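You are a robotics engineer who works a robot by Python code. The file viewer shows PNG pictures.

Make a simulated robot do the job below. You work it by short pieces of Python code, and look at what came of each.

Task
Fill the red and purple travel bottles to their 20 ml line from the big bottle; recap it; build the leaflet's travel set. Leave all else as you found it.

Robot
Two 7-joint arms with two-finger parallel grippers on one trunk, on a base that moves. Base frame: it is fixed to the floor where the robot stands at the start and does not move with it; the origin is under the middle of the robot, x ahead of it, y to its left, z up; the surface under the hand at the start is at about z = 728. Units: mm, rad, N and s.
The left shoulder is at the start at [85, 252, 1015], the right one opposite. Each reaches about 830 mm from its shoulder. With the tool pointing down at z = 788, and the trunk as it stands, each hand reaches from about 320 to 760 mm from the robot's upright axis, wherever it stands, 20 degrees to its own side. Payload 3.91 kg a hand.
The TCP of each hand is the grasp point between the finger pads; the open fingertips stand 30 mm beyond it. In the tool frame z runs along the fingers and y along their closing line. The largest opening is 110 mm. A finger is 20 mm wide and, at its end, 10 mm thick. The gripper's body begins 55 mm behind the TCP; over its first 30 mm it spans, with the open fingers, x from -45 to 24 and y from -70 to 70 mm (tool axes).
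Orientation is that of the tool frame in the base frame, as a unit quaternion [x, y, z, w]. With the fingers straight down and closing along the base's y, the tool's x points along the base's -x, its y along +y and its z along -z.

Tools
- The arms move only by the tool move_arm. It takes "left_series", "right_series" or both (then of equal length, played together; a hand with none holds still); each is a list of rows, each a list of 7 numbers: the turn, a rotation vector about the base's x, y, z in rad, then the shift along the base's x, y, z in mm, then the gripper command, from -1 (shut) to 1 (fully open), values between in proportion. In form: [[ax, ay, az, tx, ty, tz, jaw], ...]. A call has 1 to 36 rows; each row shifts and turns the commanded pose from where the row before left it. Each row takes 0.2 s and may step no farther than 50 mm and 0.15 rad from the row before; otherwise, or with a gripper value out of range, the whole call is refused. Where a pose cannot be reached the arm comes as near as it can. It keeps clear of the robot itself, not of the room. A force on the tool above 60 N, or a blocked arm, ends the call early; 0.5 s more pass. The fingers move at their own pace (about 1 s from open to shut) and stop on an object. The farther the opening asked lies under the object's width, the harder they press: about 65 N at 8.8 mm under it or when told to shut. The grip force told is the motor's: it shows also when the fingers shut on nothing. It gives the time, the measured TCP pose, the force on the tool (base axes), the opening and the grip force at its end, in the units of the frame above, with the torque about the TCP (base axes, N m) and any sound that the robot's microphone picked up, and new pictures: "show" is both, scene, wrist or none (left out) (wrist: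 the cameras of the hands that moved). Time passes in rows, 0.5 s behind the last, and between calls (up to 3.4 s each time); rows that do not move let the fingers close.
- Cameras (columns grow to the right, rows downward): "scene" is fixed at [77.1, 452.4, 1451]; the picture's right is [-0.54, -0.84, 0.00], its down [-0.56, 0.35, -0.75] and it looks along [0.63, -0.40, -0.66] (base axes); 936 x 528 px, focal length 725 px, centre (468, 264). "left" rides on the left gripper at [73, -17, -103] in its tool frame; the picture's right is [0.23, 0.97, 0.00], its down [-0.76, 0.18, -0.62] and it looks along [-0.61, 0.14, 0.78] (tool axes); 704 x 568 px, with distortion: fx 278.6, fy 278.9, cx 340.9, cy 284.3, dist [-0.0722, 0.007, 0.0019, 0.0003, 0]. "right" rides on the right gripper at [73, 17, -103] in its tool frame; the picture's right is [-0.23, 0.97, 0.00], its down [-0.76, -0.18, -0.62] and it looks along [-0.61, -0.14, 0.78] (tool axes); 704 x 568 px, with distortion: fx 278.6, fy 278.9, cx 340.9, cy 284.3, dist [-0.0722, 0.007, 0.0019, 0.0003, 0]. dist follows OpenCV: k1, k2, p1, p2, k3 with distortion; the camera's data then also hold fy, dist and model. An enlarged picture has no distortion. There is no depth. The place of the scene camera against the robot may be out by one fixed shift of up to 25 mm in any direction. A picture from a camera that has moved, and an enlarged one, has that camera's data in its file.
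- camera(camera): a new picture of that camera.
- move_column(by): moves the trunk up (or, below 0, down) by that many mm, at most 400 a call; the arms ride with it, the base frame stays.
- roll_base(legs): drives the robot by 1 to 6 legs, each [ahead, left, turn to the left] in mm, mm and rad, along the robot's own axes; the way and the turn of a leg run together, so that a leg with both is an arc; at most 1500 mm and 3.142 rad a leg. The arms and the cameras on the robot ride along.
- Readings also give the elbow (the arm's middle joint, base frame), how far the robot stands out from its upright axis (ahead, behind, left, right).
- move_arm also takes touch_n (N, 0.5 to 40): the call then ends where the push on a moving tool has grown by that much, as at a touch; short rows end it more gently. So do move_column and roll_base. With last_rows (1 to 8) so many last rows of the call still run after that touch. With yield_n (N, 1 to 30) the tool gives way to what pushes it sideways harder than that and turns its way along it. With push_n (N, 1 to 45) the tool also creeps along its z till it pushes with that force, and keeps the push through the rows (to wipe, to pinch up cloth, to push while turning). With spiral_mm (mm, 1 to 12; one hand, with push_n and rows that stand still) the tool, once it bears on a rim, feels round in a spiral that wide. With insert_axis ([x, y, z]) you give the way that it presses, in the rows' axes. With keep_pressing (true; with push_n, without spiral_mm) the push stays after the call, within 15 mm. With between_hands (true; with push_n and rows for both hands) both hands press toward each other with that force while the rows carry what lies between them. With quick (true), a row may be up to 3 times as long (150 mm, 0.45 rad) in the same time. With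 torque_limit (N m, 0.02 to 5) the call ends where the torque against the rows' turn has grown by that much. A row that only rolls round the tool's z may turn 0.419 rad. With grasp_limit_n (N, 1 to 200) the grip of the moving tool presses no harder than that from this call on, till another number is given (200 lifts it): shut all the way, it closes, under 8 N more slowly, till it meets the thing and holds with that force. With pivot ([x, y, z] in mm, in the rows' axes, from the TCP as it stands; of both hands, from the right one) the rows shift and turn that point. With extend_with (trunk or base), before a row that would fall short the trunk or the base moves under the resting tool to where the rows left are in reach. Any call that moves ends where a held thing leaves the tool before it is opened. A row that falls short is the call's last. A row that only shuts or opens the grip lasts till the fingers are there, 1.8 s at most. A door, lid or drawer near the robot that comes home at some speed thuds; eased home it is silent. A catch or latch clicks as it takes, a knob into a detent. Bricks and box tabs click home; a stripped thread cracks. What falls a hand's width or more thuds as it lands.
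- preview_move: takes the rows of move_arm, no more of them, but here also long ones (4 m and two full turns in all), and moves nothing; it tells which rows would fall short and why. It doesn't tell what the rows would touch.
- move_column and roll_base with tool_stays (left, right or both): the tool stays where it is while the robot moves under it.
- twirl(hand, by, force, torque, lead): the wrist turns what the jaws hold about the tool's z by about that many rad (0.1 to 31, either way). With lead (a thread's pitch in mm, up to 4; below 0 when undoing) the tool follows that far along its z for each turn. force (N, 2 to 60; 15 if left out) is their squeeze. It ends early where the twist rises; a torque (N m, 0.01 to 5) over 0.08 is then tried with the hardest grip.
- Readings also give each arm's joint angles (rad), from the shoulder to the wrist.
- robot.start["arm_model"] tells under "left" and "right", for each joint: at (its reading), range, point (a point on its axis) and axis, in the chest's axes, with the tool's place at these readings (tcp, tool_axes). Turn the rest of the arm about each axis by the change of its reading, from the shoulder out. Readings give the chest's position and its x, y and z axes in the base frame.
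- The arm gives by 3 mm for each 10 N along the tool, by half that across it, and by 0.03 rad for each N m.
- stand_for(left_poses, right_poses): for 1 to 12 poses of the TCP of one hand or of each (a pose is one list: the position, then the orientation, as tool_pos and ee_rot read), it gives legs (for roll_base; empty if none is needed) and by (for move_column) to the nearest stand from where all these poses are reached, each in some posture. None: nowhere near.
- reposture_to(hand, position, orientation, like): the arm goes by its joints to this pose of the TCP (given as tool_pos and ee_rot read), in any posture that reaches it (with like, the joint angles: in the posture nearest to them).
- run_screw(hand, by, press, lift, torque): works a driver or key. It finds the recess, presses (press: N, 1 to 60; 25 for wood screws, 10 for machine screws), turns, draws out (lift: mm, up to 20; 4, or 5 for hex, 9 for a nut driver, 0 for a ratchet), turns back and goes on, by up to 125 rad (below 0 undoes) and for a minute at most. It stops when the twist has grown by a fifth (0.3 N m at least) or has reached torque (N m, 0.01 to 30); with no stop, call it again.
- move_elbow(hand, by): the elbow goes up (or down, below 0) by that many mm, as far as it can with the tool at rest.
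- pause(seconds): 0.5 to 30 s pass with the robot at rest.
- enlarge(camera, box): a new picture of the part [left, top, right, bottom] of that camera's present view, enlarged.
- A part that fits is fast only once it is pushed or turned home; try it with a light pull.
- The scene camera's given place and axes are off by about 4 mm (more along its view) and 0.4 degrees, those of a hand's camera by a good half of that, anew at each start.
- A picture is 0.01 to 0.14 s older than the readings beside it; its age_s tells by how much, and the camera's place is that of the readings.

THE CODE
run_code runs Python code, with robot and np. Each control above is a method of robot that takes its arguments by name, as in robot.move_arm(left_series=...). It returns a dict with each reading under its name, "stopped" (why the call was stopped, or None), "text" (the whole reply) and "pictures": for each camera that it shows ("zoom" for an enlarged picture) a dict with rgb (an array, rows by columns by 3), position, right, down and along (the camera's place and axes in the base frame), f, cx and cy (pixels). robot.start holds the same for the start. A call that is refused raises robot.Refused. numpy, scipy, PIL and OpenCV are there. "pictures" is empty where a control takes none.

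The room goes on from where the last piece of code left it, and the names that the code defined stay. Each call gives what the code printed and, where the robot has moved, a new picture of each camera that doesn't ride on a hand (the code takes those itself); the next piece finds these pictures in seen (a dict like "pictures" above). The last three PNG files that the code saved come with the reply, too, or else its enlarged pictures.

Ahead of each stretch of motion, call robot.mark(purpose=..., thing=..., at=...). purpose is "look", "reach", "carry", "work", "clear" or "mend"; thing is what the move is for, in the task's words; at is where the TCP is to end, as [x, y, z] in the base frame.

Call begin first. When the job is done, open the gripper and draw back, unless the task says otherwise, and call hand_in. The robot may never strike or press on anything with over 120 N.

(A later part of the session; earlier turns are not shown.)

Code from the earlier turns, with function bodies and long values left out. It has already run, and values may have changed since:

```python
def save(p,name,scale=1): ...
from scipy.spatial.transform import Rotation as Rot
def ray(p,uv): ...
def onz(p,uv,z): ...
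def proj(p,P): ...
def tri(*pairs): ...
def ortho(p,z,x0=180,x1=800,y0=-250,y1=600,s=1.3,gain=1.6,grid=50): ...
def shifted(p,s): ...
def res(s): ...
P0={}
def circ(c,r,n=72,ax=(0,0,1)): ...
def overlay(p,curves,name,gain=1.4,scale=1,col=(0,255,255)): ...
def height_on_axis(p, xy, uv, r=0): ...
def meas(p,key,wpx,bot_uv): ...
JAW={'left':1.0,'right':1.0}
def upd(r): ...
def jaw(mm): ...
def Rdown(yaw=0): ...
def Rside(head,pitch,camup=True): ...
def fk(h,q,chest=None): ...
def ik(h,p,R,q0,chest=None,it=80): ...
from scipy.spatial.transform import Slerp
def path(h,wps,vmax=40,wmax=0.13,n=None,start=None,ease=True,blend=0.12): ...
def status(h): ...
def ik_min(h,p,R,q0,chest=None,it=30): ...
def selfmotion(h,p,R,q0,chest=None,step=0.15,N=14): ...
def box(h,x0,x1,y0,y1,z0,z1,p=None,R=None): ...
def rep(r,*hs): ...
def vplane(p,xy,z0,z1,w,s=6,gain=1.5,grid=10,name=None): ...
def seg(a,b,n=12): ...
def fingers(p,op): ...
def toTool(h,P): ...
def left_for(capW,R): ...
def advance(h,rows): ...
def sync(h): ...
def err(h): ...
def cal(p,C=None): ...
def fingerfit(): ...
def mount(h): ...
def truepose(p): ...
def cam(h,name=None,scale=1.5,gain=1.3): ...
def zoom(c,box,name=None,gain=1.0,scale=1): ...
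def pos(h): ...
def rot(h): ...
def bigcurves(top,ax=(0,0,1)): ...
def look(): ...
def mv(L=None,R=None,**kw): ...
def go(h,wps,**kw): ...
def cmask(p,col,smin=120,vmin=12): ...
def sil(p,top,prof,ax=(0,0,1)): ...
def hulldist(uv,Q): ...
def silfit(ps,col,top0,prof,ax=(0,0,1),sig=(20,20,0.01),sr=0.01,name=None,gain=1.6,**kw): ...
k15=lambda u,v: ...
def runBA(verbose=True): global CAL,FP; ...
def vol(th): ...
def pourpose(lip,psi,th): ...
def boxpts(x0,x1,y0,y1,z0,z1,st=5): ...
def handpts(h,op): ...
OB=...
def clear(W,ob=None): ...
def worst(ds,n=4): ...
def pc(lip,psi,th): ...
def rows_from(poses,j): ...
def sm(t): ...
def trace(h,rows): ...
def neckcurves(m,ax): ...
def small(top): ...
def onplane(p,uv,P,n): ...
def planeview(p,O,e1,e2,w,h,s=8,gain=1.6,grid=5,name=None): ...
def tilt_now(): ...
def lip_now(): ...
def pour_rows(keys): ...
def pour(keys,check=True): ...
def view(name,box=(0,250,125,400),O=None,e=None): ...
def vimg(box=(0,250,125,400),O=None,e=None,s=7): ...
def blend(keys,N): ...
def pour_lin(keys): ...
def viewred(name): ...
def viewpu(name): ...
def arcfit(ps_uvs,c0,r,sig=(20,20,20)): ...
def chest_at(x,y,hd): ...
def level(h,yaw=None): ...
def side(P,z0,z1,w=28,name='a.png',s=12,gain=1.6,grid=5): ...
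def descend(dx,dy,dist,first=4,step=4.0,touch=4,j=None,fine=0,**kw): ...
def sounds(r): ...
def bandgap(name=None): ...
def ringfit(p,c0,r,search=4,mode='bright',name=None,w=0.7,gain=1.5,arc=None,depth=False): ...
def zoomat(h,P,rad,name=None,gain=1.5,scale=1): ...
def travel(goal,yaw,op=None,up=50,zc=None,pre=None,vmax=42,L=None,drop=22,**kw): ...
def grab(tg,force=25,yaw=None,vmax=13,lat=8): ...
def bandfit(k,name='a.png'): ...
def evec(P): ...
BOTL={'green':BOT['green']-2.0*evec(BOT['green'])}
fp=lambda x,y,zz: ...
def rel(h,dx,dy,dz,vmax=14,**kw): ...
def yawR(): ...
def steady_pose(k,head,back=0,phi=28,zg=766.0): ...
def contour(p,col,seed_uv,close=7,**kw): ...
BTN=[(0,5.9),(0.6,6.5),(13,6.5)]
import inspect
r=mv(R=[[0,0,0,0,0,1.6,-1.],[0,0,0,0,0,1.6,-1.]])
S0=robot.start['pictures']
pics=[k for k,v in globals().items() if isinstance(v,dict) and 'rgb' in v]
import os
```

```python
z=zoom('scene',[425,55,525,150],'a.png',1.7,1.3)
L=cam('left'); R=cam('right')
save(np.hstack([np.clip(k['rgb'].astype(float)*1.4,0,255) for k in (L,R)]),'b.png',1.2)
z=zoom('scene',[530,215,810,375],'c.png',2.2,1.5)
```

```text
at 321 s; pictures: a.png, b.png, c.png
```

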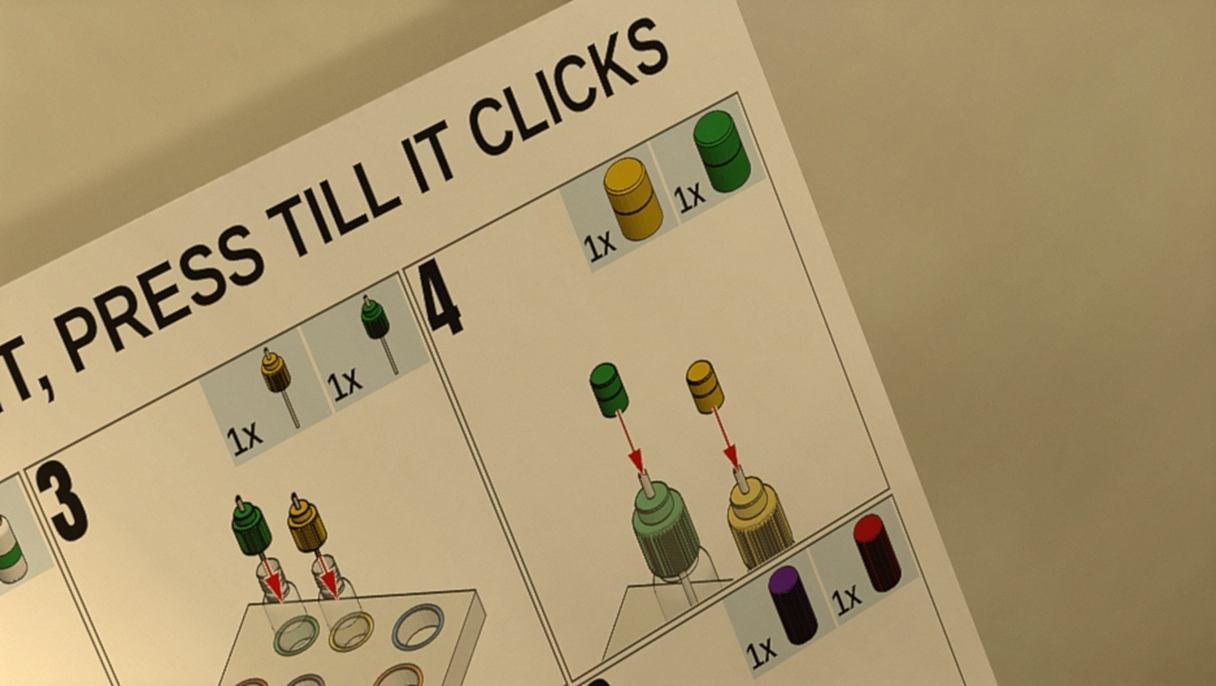

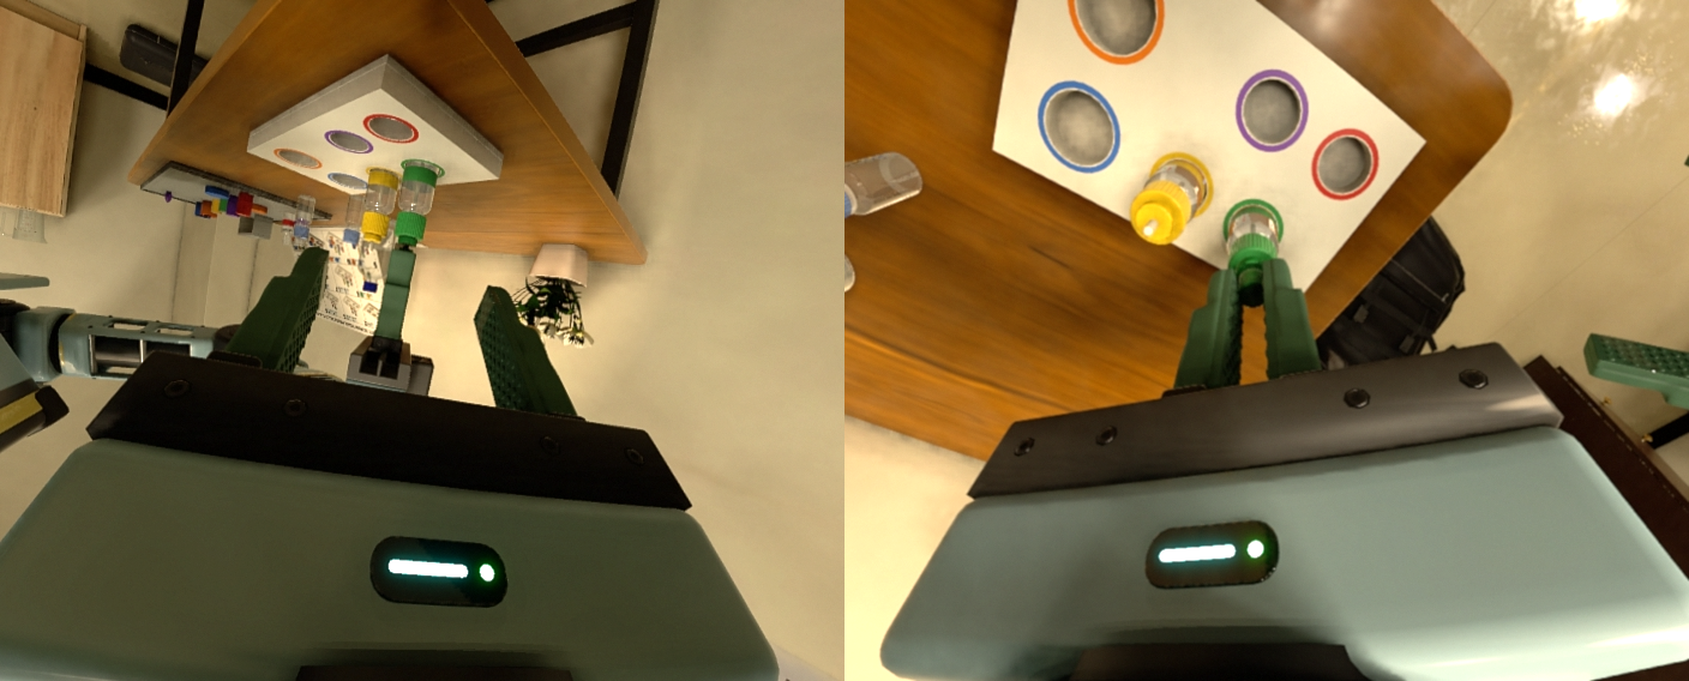

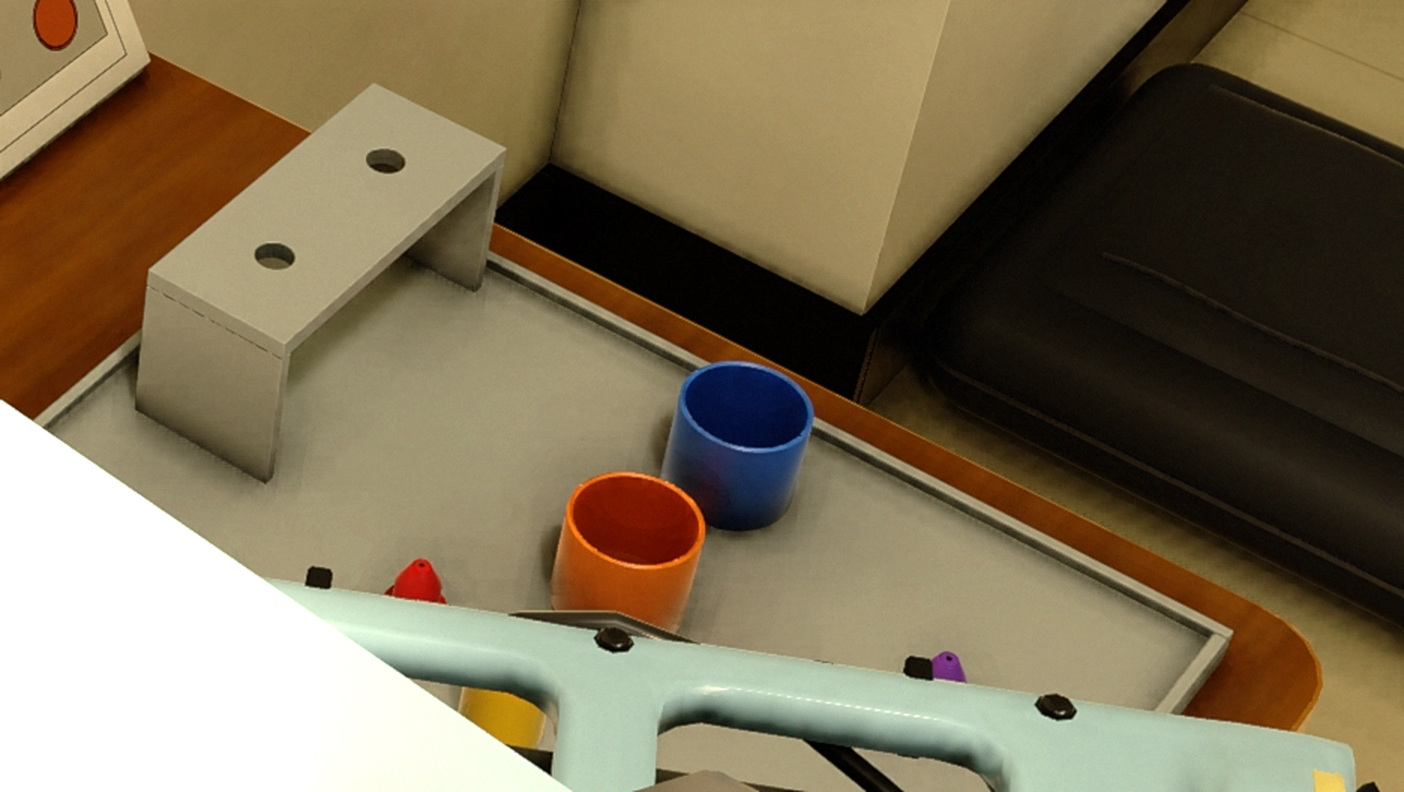

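```python
robot.mark(purpose="clear",thing="green button",at=[314.5,534.5,890])
pre=[[0,0,0,0,0,-2.3,-1.],[0]*6+[jaw(30)],[0]*6+[jaw(30)]]
robot.mark(purpose="reach",thing="yellow button",at=[498,-67,835])
r=travel([498,-67,835],45,op=34,up=40,zc=905,pre=pre,drop=25)
rep(r,'right')
R22=cam('right'); save(np.clip(R22['rgb'].astype(float)*1.6,0,255),'a.png',1.6)
z1=zoomat('right',[491,-41,750],50,'b.png',gain=1.8,scale=1.5)
z2=zoomat('right',[625,-120,750],75,'c.png',gain=2.0,scale=1.5)
```

```text
t 326.1 stopped: None
right p=[499.3 -65.2 834.5] F=[-0.4  0.   0.9] T=[0.0, -0.03, 0.01] open=34.0 grip=0.0 q=[2.06, 1.99, -1.48, 2.13, 1.6, -1.53, 0.1] elbow [ 279.5 -283.5 1035.1]
  > right joints allow a turn about the tool's z of: [2.793, -2.967]
at 326 s; pictures: scene, a.png, b.png, c.png
```

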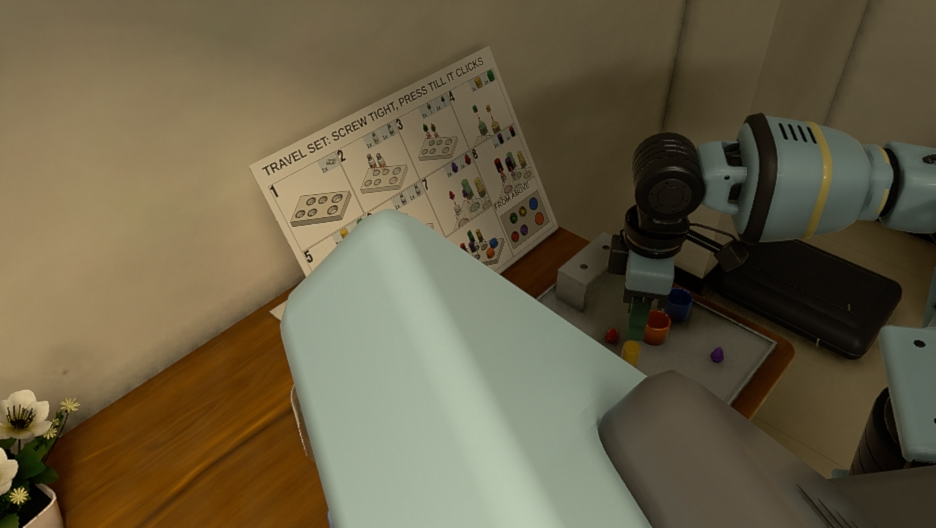

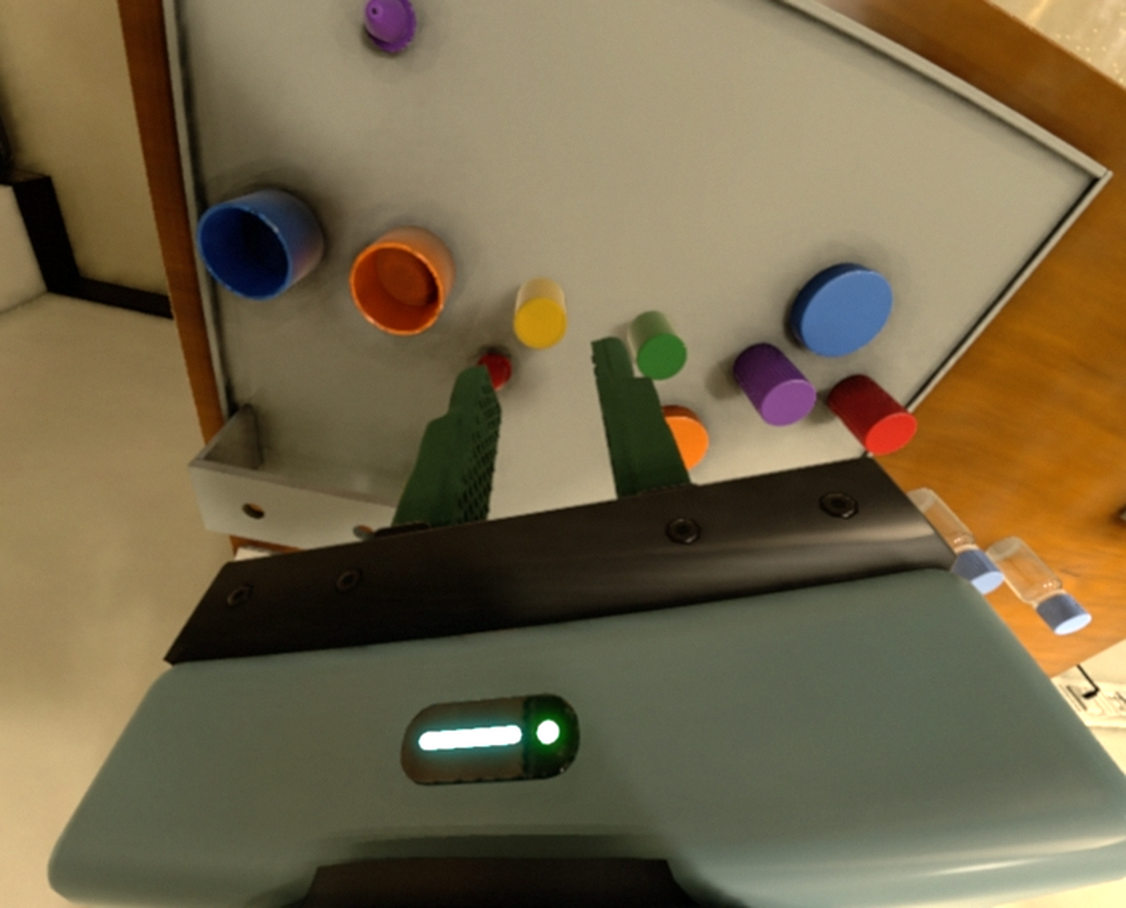

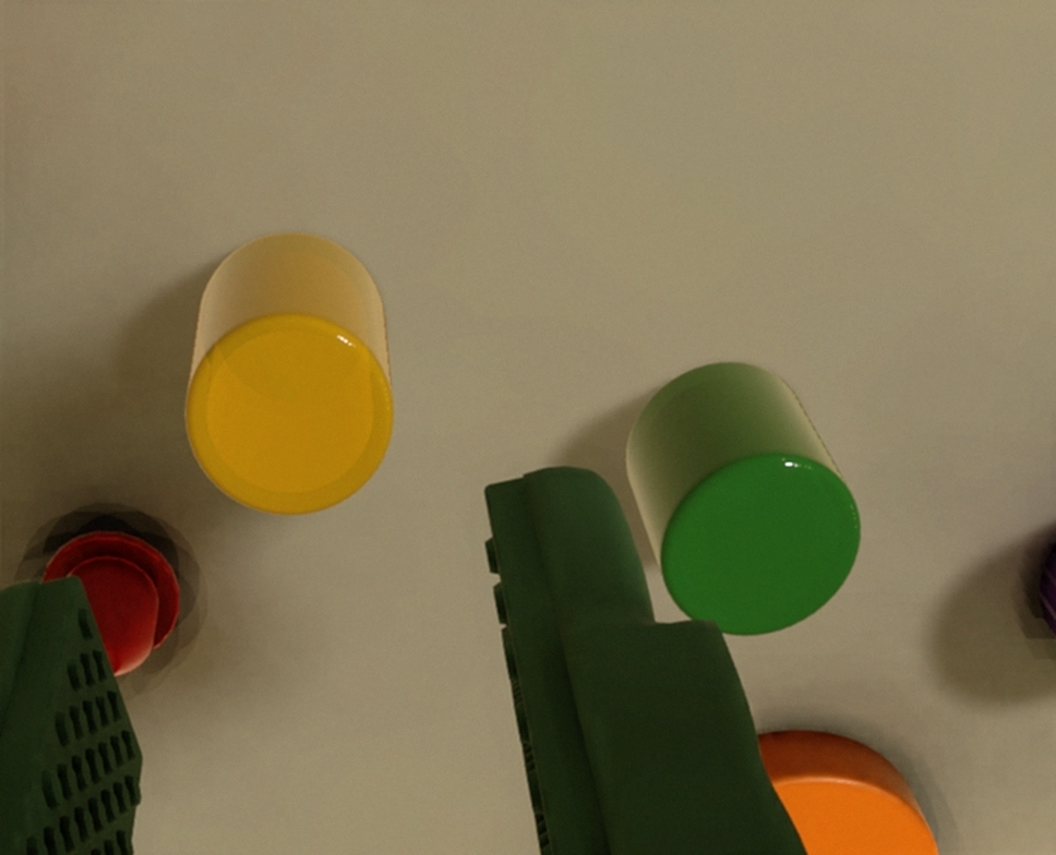

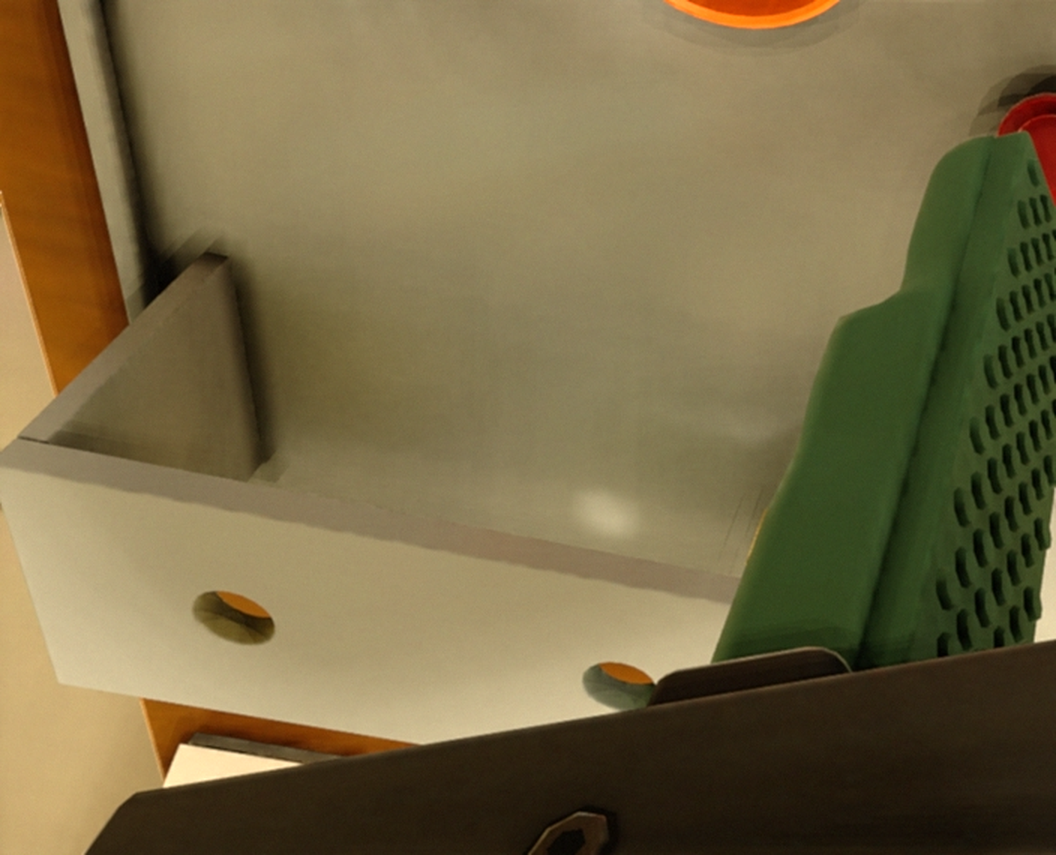

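```python
q=onz(z2,(758,530) if False else (758/1.5,530/1.5),741) if True else None
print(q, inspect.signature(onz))
z3=zoomat('right',q,25,'a.png',gain=2.2,scale=1.5)
```

```text
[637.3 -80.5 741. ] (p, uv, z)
at 326 s; pictures: a.png
```

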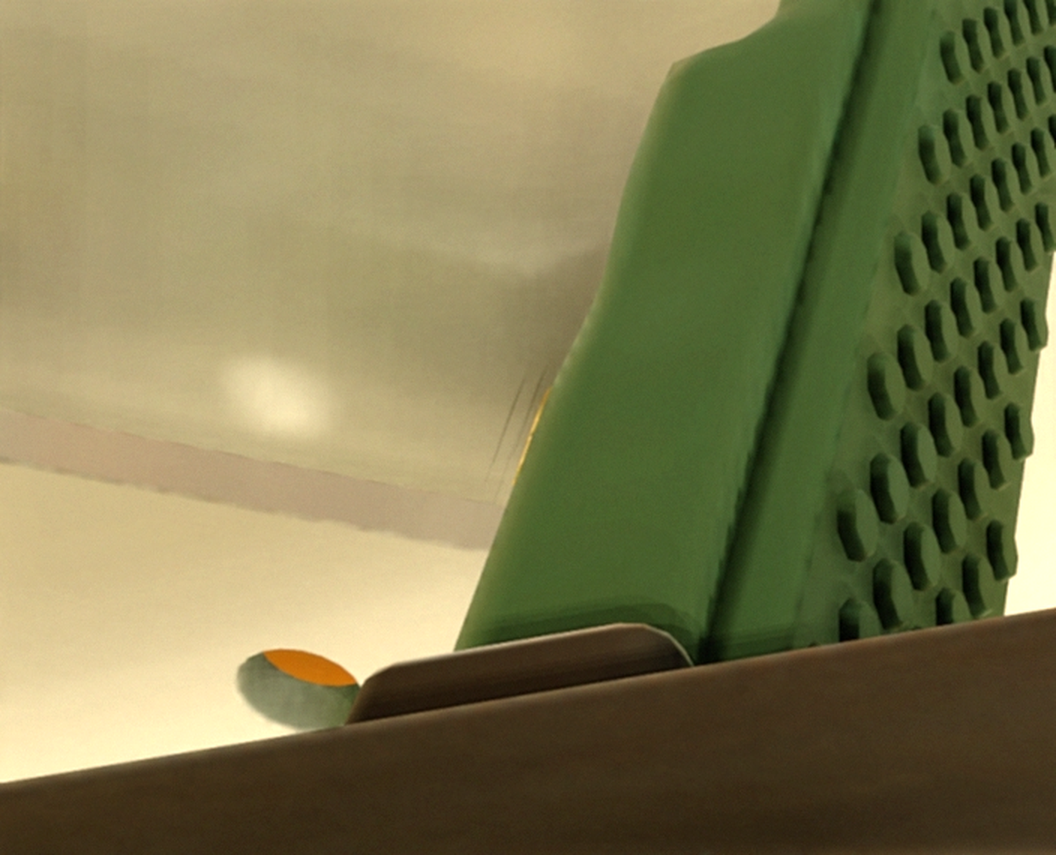

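```python
print(OB)
U=np.array([0.28,-0.96,0]);V=np.array([0.96,0.28,0])
def uvz(P): P=np.array(P,float); return np.round([P@U,P@V,P[2]],1)
for nm,px,zz in [('rleg front in',(228,257),735.3),('rleg front out',(205,253),735.3),('rleg rear in',(262,460),735.3),('top FR',(0,460),790),('top RR',(60,682),790),('hole y',(233,617),790),('hole g',(620,686),790),('front top edge',(725,602),790),('front bot edge',(740,578),786)]:
    P=onz(z2,(px[0]/1.5,px[1]/1.5),zz); print(nm,P,uvz(P))
for px in [(550,390),(533,435),(515,487)]:
    for zz in (735.3,742,748.3): P=onz(z3,(px[0]/1.5,px[1]/1.5),zz); print(px,P,uvz(P))
zs=cal(zoom('scene',[520,200,660,320],'a.png',2.0,1.5))
```

```text
{'purple': (array([559.4, 138.8, 802.4]), 9.8), 'purple_body': (array([559.4, 138.8, 784.4]), 14.3), 'red': (array([575.3,  83.2, 802.9]), 9.8), 'red_body': (array([575.3,  83.2, 784.9]), 14.3), 'yel': (array([591.1,  27.6, 803.8]), 14), 'grn': (array([606.9, -27.8, 804.4]), 14), 'cap_red': (array([451.2, 100.6, 771.3]), 13), 'cap_pu': (array([467.1,  43. , 772.4]), 13), 'dec1': (array([479.4, 226.9, 798.2]), 14.5), 'dec2': (array([465.4, 347.9, 798. ]), 14.5), 'btn': (array([513.6, 123. , 746.9]), 6.5), 'oc_g': (array([483.2, -14.6, 762.7]), 11), 'oc_y': (array([498. , -66.9, 763.7]), 11), 'jar_or': (array([ 514.2, -123. ,  768.2]), 19), 'jar_bl': (array([ 529.7, -178. ,  768.6]), 19), 'tray': (array([480.,   0., 741.]), 2000)}
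rleg front in [ 630.6 -175.3  735.3] [344.9 556.3 735.3]
rleg front out [ 631.8 -178.7  735.3] [348.4 556.5 735.3]
rleg rear in [ 674.1 -163.   735.3] [345.2 601.5 735.3]
top FR [ 628.4 -177.   790. ] [345.9 553.7 790. ]
top RR [ 673.6 -165.7  790. ] [347.7 600.2 790. ]
hole y [ 644.4 -145.6  790. ] [320.2 577.8 790. ]
hole g [629.5 -92.8 790. ] [265.4 578.4 790. ]
front top edge [603.5 -85.5 790. ] [251.  555.4 790. ]
front bot edge [602.  -84.8 786. ] [250.  554.2 786. ]
(550, 390) [637.2 -80.3 735.3] [255.5 589.2 735.3]
(550, 390) [630.6 -81.1 742. ] [254.4 582.6 742. ]
(550, 390) [624.3 -81.9 748.3] [253.4 576.4 748.3]
(533, 435) [644.7 -79.5 735.3] [256.8 596.6 735.3]
(533, 435) [637.8 -80.3 742. ] [255.7 589.8 742. ]
(533, 435) [631.3 -81.1 748.3] [254.6 583.4 748.3]
(515, 487) [653.5 -78.4 735.3] [258.2 605.4 735.3]
(515, 487) [646.3 -79.2 742. ] [257.  598.3 742. ]
(515, 487) [639.6 -80.  748.3] [255.9 591.6 748.3]
at 326 s; pictures: a.png
```

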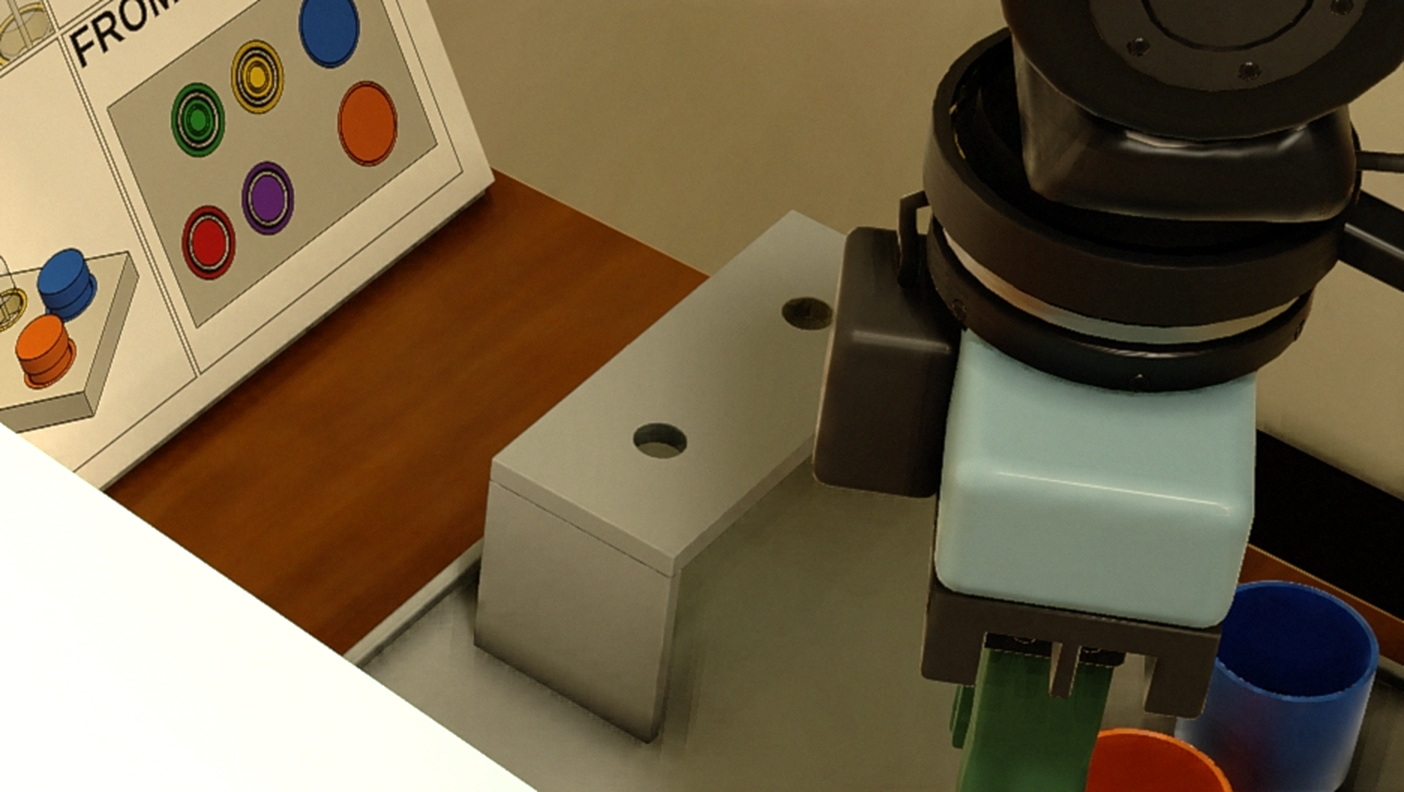

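```python
for nm,px,zz in [('leg RL bottom',(475,645),735.3),('leg FL bottom',(650,742),735.3),('top RL',(493,459),790),('top FL',(676,554),790),('top RR',(793,210),790),('rim in top a',(358,664),741.3),('rim in top b',(478,560),741.3),('rim out top a',(343,655),741.3),('rim out top b',(478,541),741.3),('rim in bot',(400,640),735.3),('leaf BR',(493,195),730),('leaf B2',(110,495),730)]:
    P=onz(zs,(px[0]/1.5,px[1]/1.5),zz); print(nm,P,uvz(P))
s_=cal(cam('scene'))
# leaflet top right corner: on the vertical plane u=const of its bottom corner
B=onz(zs,(493/1.5,195/1.5),730); B2=onz(zs,(110/1.5,495/1.5),730); e_=(B-B2)/np.linalg.norm(B-B2); print('edge dir',e_)
d=s_['along']+(489-s_['cx'])/s_['f']*s_['right']+(46-s_['cy'])/s_['f']*s_['down']; k=np.dot(B-s_['position'],e_)/np.dot(d,e_); T_=s_['position']+k*d; print('leaf TR',T_,uvz(T_))
z4=cal(zoom('scene',[535,265,595,315],'a.png',2.4,1.5))
```

```text
leg RL bottom [645.5 -60.5 735.3] [238.8 602.7 735.3]
leg FL bottom [602.  -73.5 735.3] [239.1 557.3 735.3]
top RL [644.6 -59.6 790. ] [237.7 602.1 790. ]
top FL [601.3 -73.  790. ] [238.4 556.8 790. ]
top RR [ 674.9 -166.2  790. ] [348.5 601.4 790. ]
rim in top a [649.5 -31.7 741.3] [212.3 614.6 741.3]
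rim in top b [661.7 -73.2 741.3] [255.5 614.8 741.3]
rim out top a [653.4 -30.7 741.3] [212.4 618.7 741.3]
rim out top b [666.6 -76.9 741.3] [260.5 618.4 741.3]
rim in bot [655.4 -47.8 735.3] [229.4 615.8 735.3]
leaf BR [ 772.9 -163.9  730. ] [373.8 696.1 730. ]
leaf B2 [732.9 -24.8 730. ] [229.  696.7 730. ]
edge dir [ 0.3 -1.   0. ]
leaf TR [ 916.9 -122.5  994.1] [374.3 845.9 994.1]
at 326 s; pictures: a.png
```

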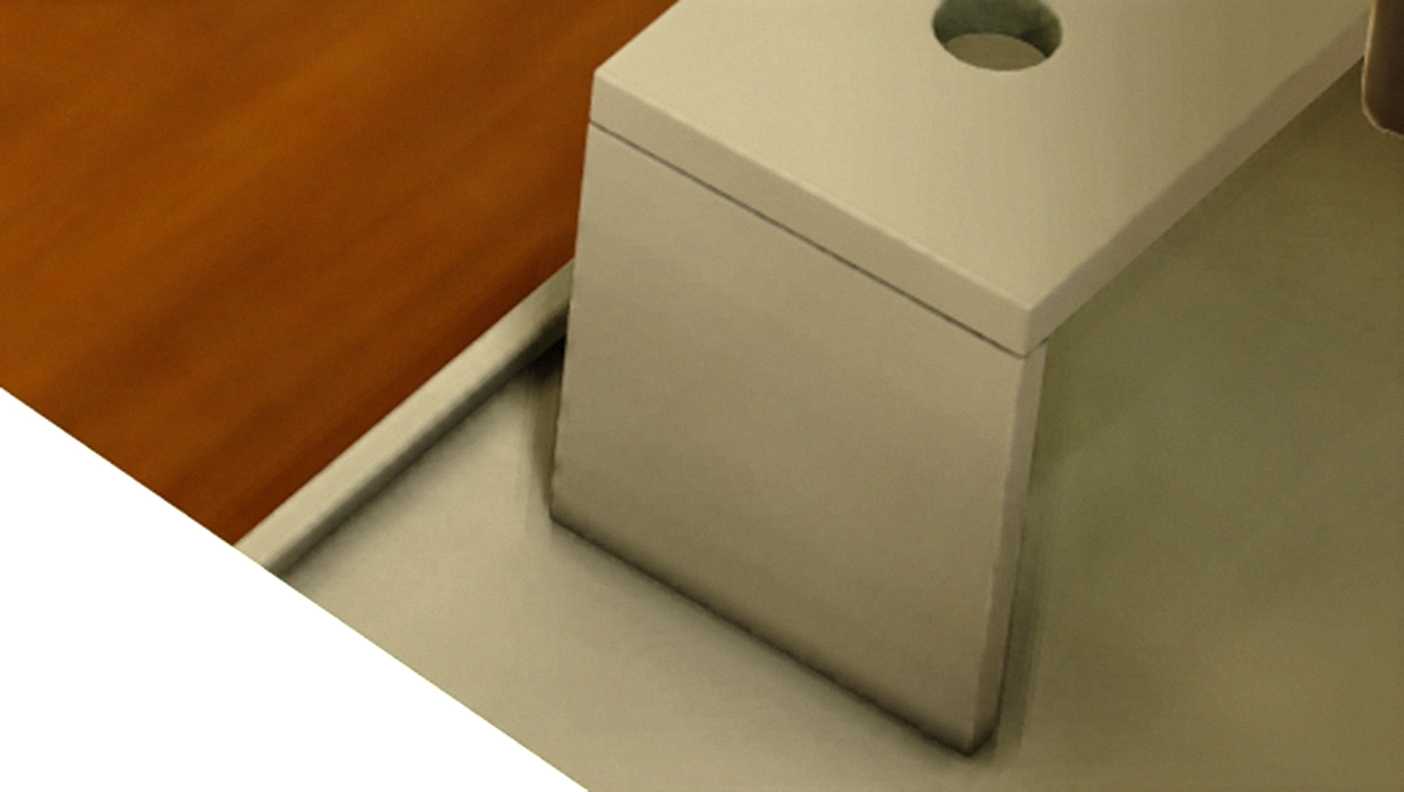

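```python
U=np.array([0.277,-0.961,0]);V=np.array([0.961,0.277,0]); U/=np.linalg.norm(U); V/=np.linalg.norm(V); Z=np.array([0,0,1.])
FL=735.3
# origin: rear inner corner of the stand's left leg
O_=np.array([644.6,-59.6,FL])+3.5*U
def Wst(s,t,h): return O_+s*U+t*V+h*Z
def sth(P): d=np.array(P,float)-O_; return np.round(np.stack([d@U,d@V,d[...,2]],-1),1)
def Rroll(p):
    p=np.radians(p); z=V*np.cos(p)-Z*np.sin(p); return Rot.from_matrix(np.stack([U,np.cross(z,U),z],1))
OPF=106
def tippose(s,t,h,p=25): R=Rroll(p); return Wst(s,t,h)-R.apply([0,OPF/2+10,30]),R
BOX={'roof':((-3.5,-46,50.5),(107.5,0,55)),'legL':((-3.5,-46,0),(0,0,55)),'legR':((104,-46,0),(107.5,0,55)),'rim':((-250,12.5,0),(125,17,6)),'floor':((-250,-300,-10),(125,17,0))}
OT={'purple':OB['purple'],'red':OB['red'],'oc_g':OB['oc_g'],'oc_y':OB['oc_y'],'jar_or':OB['jar_or'],'jar_bl':OB['jar_bl'],'dr_red':(np.array(P0['dr_red']),9),'dr_pu':(np.array(P0['dr_pu']),9),'cap_pu':OB['cap_pu']}
def densehand(op):
    o=op/2; g=lambda *a,n=12: boxpts(*a,n)
    P=[g(-10,10,o,o+10,5,30),g(-10,10,-o-10,-o,5,30),g(-10,10,o,o+16,-55,5,n=16),g(-10,10,-o-16,-o,-55,5,n=16),g(-24,24,-max(62,o+16),max(62,o+16),-105,-55,n=16),g(-45,-24,-22,22,-100,-55),g(57,92,0,34,-122,-88)]
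    P+=[circ([0,0,z],45,24) for z in range(-230,-100,15)]
    return np.vstack(P)
def clr(p,R,op):
    Wp=p+R.apply(densehand(op)); d=clear(Wp,OT); Q=np.stack([(Wp-O_)@U,(Wp-O_)@V,Wp[:,2]-FL],1)
    for k,(lo,hi) in BOX.items():
        e=np.maximum(np.array(lo)-Q,Q-np.array(hi)); d[k]=float(np.where((e>0).any(1),np.linalg.norm(np.maximum(e,0),axis=1),e.max(1)).min())
    d['leaflet']=float(((94+0.568*(Q[:,2]+5)-Q[:,1])*0.87).min())
    return d
def clrrows(rows,h='right'):
    T=trace(h,rows); ops=[(JAW[h]+1)*55]+[(r[6]+1)*55 for r in rows]
    return worst([clr(p,R,o) for (p,R),o in zip(T,ops)],6)
pP,RP=tippose(12.5,-66,24)
Rm=Slerp([0,1],Rot.from_quat([rot('right').as_quat(),RP.as_quat()]))(0.65)
rows=go('right',[(np.array([535,-88,848.]),Rm,80),(pP,RP,OPF)],vmax=30)
print(pP,len(rows),clrrows(rows))
rows2=path('right',[tippose(12.5,-28,3)+(None,),tippose(12.5,-4,3)+(None,)],start=(pP,RP,jaw(OPF)),vmax=10)
print(clrrows(rows+rows2))
print(robot.preview_move(right_series=rows+rows2)['text'])
YB=np.degrees(np.arctan2(V[1],V[0]))+180
pe,Re=tippose(12.5,-4,3)
rows3=path('right',[tippose(12.5,-66,30)+(None,),(Wst(8,-45,135),Slerp([0,1],Rot.from_quat([RP.as_quat(),Rdown(YB).as_quat()]))(0.5),60),(Wst(8.5,11.5,100),Rdown(YB),30)],start=(pe,Re,jaw(OPF)),vmax=40)
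def merge(rows,k=3):
    out=[]
    for i in range(0,len(rows),k):
        R=Rot.identity(); t=np.zeros(3)
        for r in rows[i:i+k]: R=Rot.from_rotvec(r[:3])*R; t+=r[3:6]
        out.append([float(x) for x in np.r_[R.as_rotvec(),t,r[6]]])
    return out
print(robot.preview_move(right_series=merge(rows+rows2+rows3,2)+[[0,0,0,0,0,-63,0]])['text'])
print(YB,clrrows(rows+rows2+rows3))
```

```text
[585.1 -93.4 829.1] 14 [('jar_or', 12.5), ('legL', 16.0), ('dr_red', 17.0), ('roof', 23.5), ('floor', 24.0), ('oc_y', 30.0)]
[('legL', 2.5), ('floor', 3.0), ('jar_or', 5.6), ('dr_red', 8.6), ('rim', 13.7), ('roof', 16.8)]
every row is in reach
every row is in reach
196.0791723714293 [('legL', 2.5), ('floor', 3.0), ('jar_or', 5.6), ('dr_red', 8.6), ('rim', 13.7), ('roof', 15.1)]
at 326 s; pictures: scene
```

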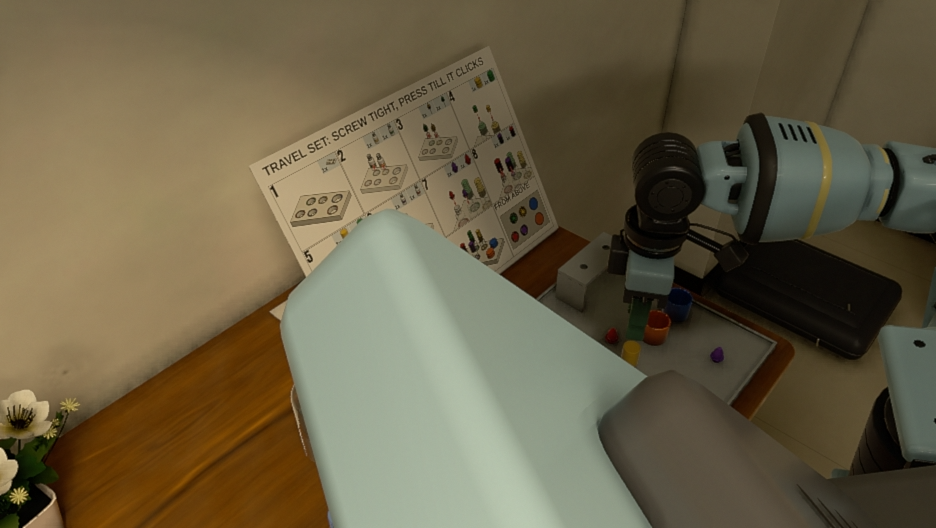

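```python
PP=28
pP,RP=tippose(12.5,-62,22,PP)
Rm=Slerp([0,1],Rot.from_quat([rot('right').as_quat(),RP.as_quat()]))(0.65)
rows=go('right',[(np.array([538,-88,850.]),Rm,80),(pP,RP,OPF)],vmax=30)
rows2=path('right',[tippose(12.5,-28,3,PP)+(None,),tippose(12.5,-4,3,PP)+(None,)],start=(pP,RP,jaw(OPF)),vmax=10)
print(clrrows(rows),clrrows(rows+rows2))
t=robot.preview_move(right_series=rows+rows2)['text']; assert 'every row' in t,t
robot.mark(purpose="reach",thing="yellow button",at=[float(x) for x in pP])
r=mv(R=rows); rep(r,'right')
R23=cam('right'); save(np.clip(R23['rgb'].astype(float)*1.6,0,255),'a.png',1.6)
z1=zoomat('right',Wst(12,-25,12),45,'b.png',gain=2.0,scale=1.7)
```

```text
[('legL', 11.6), ('jar_or', 14.4), ('dr_red', 18.3), ('floor', 22.0), ('roof', 22.7), ('oc_y', 31.9)] [('legL', 2.5), ('floor', 3.0), ('jar_or', 9.2), ('dr_red', 12.5), ('rim', 13.2), ('roof', 13.5)]
t 329.6 stopped: None
right p=[591.3 -92.2 829.6] F=[-0.1  0.2  0. ] T=[-0.01, 0.02, 0.01] open=106.2 grip=0.1 q=[2.28, 2.28, -1.97, 2.21, 0.43, -0.49, -0.53] elbow [ 184.  -310.7  991.2]
  > right joints allow a turn about the tool's z of: [4.189, -4.887]
at 330 s; pictures: scene, a.png, b.png
```

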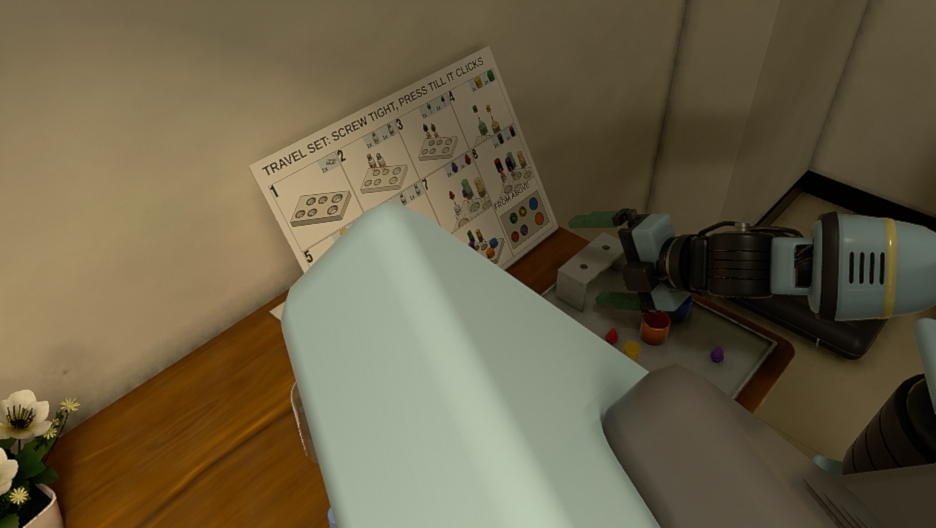

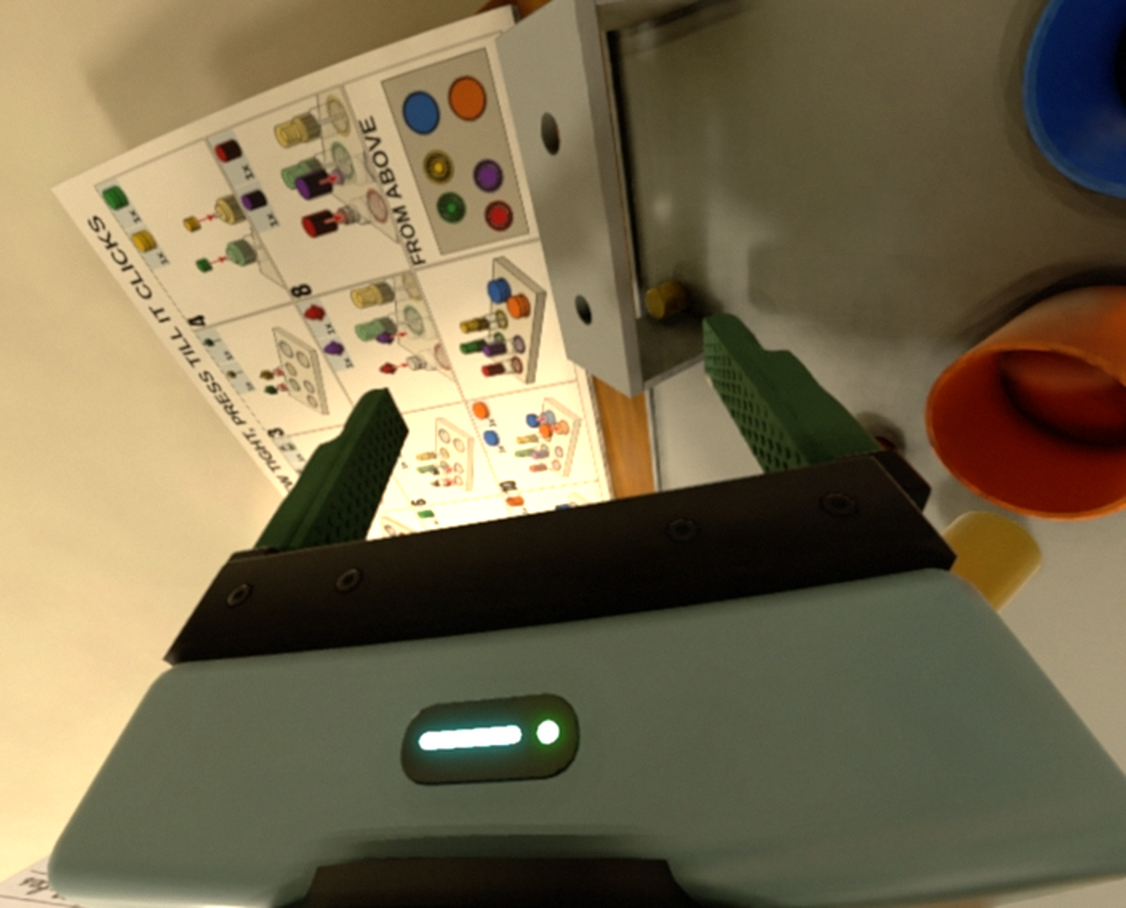

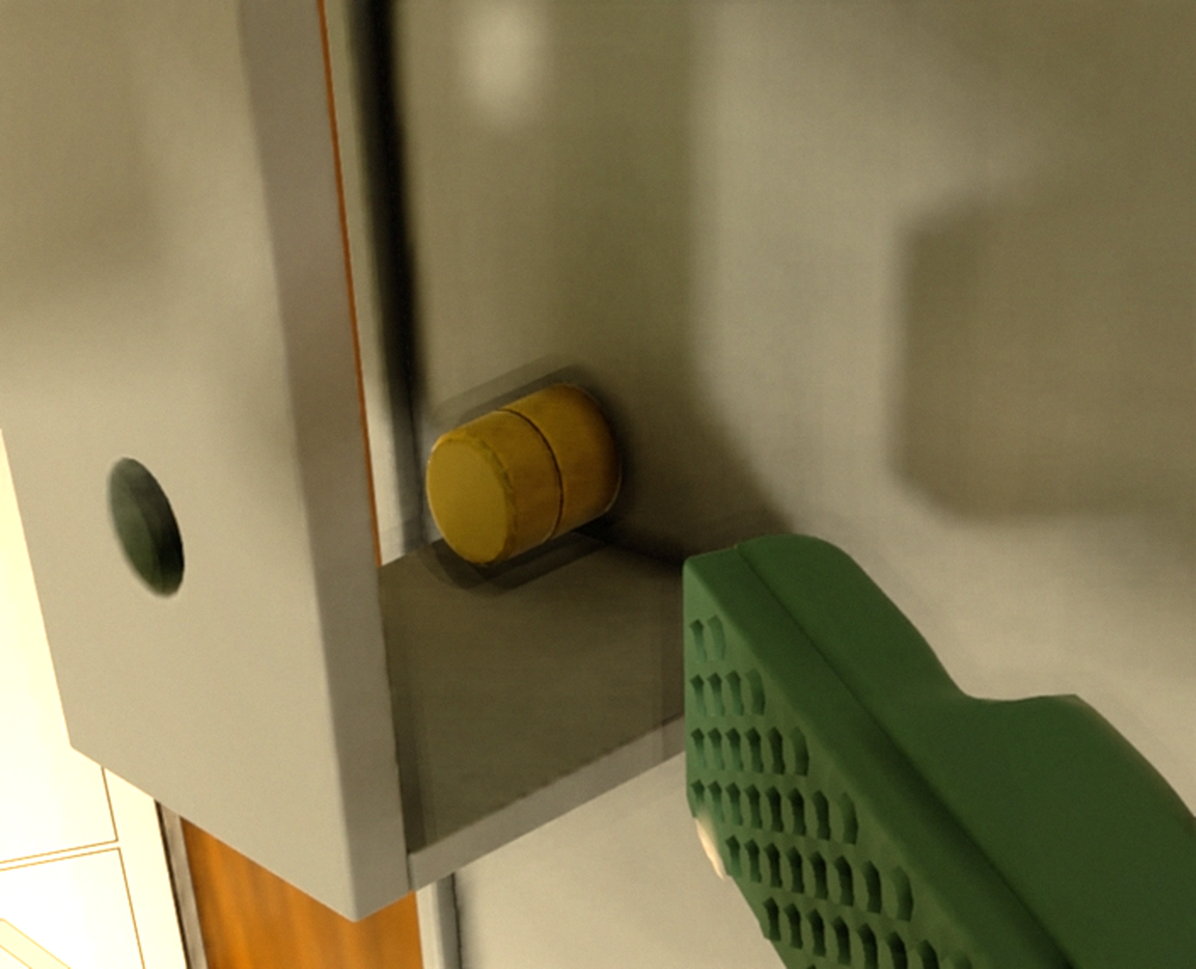

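```python
print(BTN)
zb_=zoomat('right',Wst(8,-12,7),22,'a.png',gain=2.4,scale=1.5)
top,dr,q=silfit([z1],'yellow',Wst(8.5,-12,13),BTN,name='b.png',gain=2.0,vmin=20)
print('button top',sth(top),dr,q)
def ray(p,uv): return p['along']+(uv[0]-p['cx'])/p['f']*np.array(p['right'])+(uv[1]-p['cy'])/p['f']*np.array(p['down'])
def onpl(p,uv,P,n):
    d=ray(p,uv); return p['position']+d*np.dot(P-p['position'],n)/np.dot(d,n)
k=1.7
print('roof FL top',sth(onz(z1,(355/k,920/k),790)),'roof RL top',sth(onz(z1,(72/k,746/k),790)))
print('leg bottom line',sth(onz(z1,(600/k,537/k),FL)),sth(onz(z1,(680/k,567/k),FL)))
print('leg front inner edge',sth(onpl(z1,(410/k,853/k),Wst(0,-45.5,0),V)),sth(onpl(z1,(682/k,718/k),Wst(0,-45.5,0),V)))
print('leg rear edge',sth(onpl(z1,(385/k,566/k),Wst(0,0,0),U)),sth(onpl(z1,(440/k,541/k),Wst(0,0,0),U)))
print('rim base',sth(onz(z1,(420/k,330/k),FL)),'rim top in',sth(onpl(z1,(385/k,330/k),Wst(0,13,0),V)))
for px in [(686,560),(690,805),(740,545),(810,536)]:
    P=onpl(z1,(px[0]/k,px[1]/k),z1['tp']+z1['tR'].apply([0,0,30]),z1['tR'].apply([0,0,1])); print(px,sth(P),z1['tR'].inv().apply(P-z1['tp']))
print('nominal tip',sth(pos('right')+rot('right').apply([0,OPF/2+10,30])))
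```

```text
[(0, 5.9), (0.6, 6.5), (13, 6.5)]
button top [  7.3 -13.   13. ] 3.222871312100152e-05 0.076158940397351
Traceback (most recent call last):
  File "code116", line 9, in <module>
    print('roof FL top',sth(onz(z1,(355/k,920/k),790)),'roof RL top',sth(onz(z1,(72/k,746/k),790)))
                            ~~~^^^^^^^^^^^^^^^^^^^^^^
  File "code6", line 13, in onz
    o,d=ray(p,uv); return o+d*(z-o[2])/d[2]
    ^^^
ValueError: too many values to unpack (expected 2)
at 330 s; pictures: a.png, b.png
```

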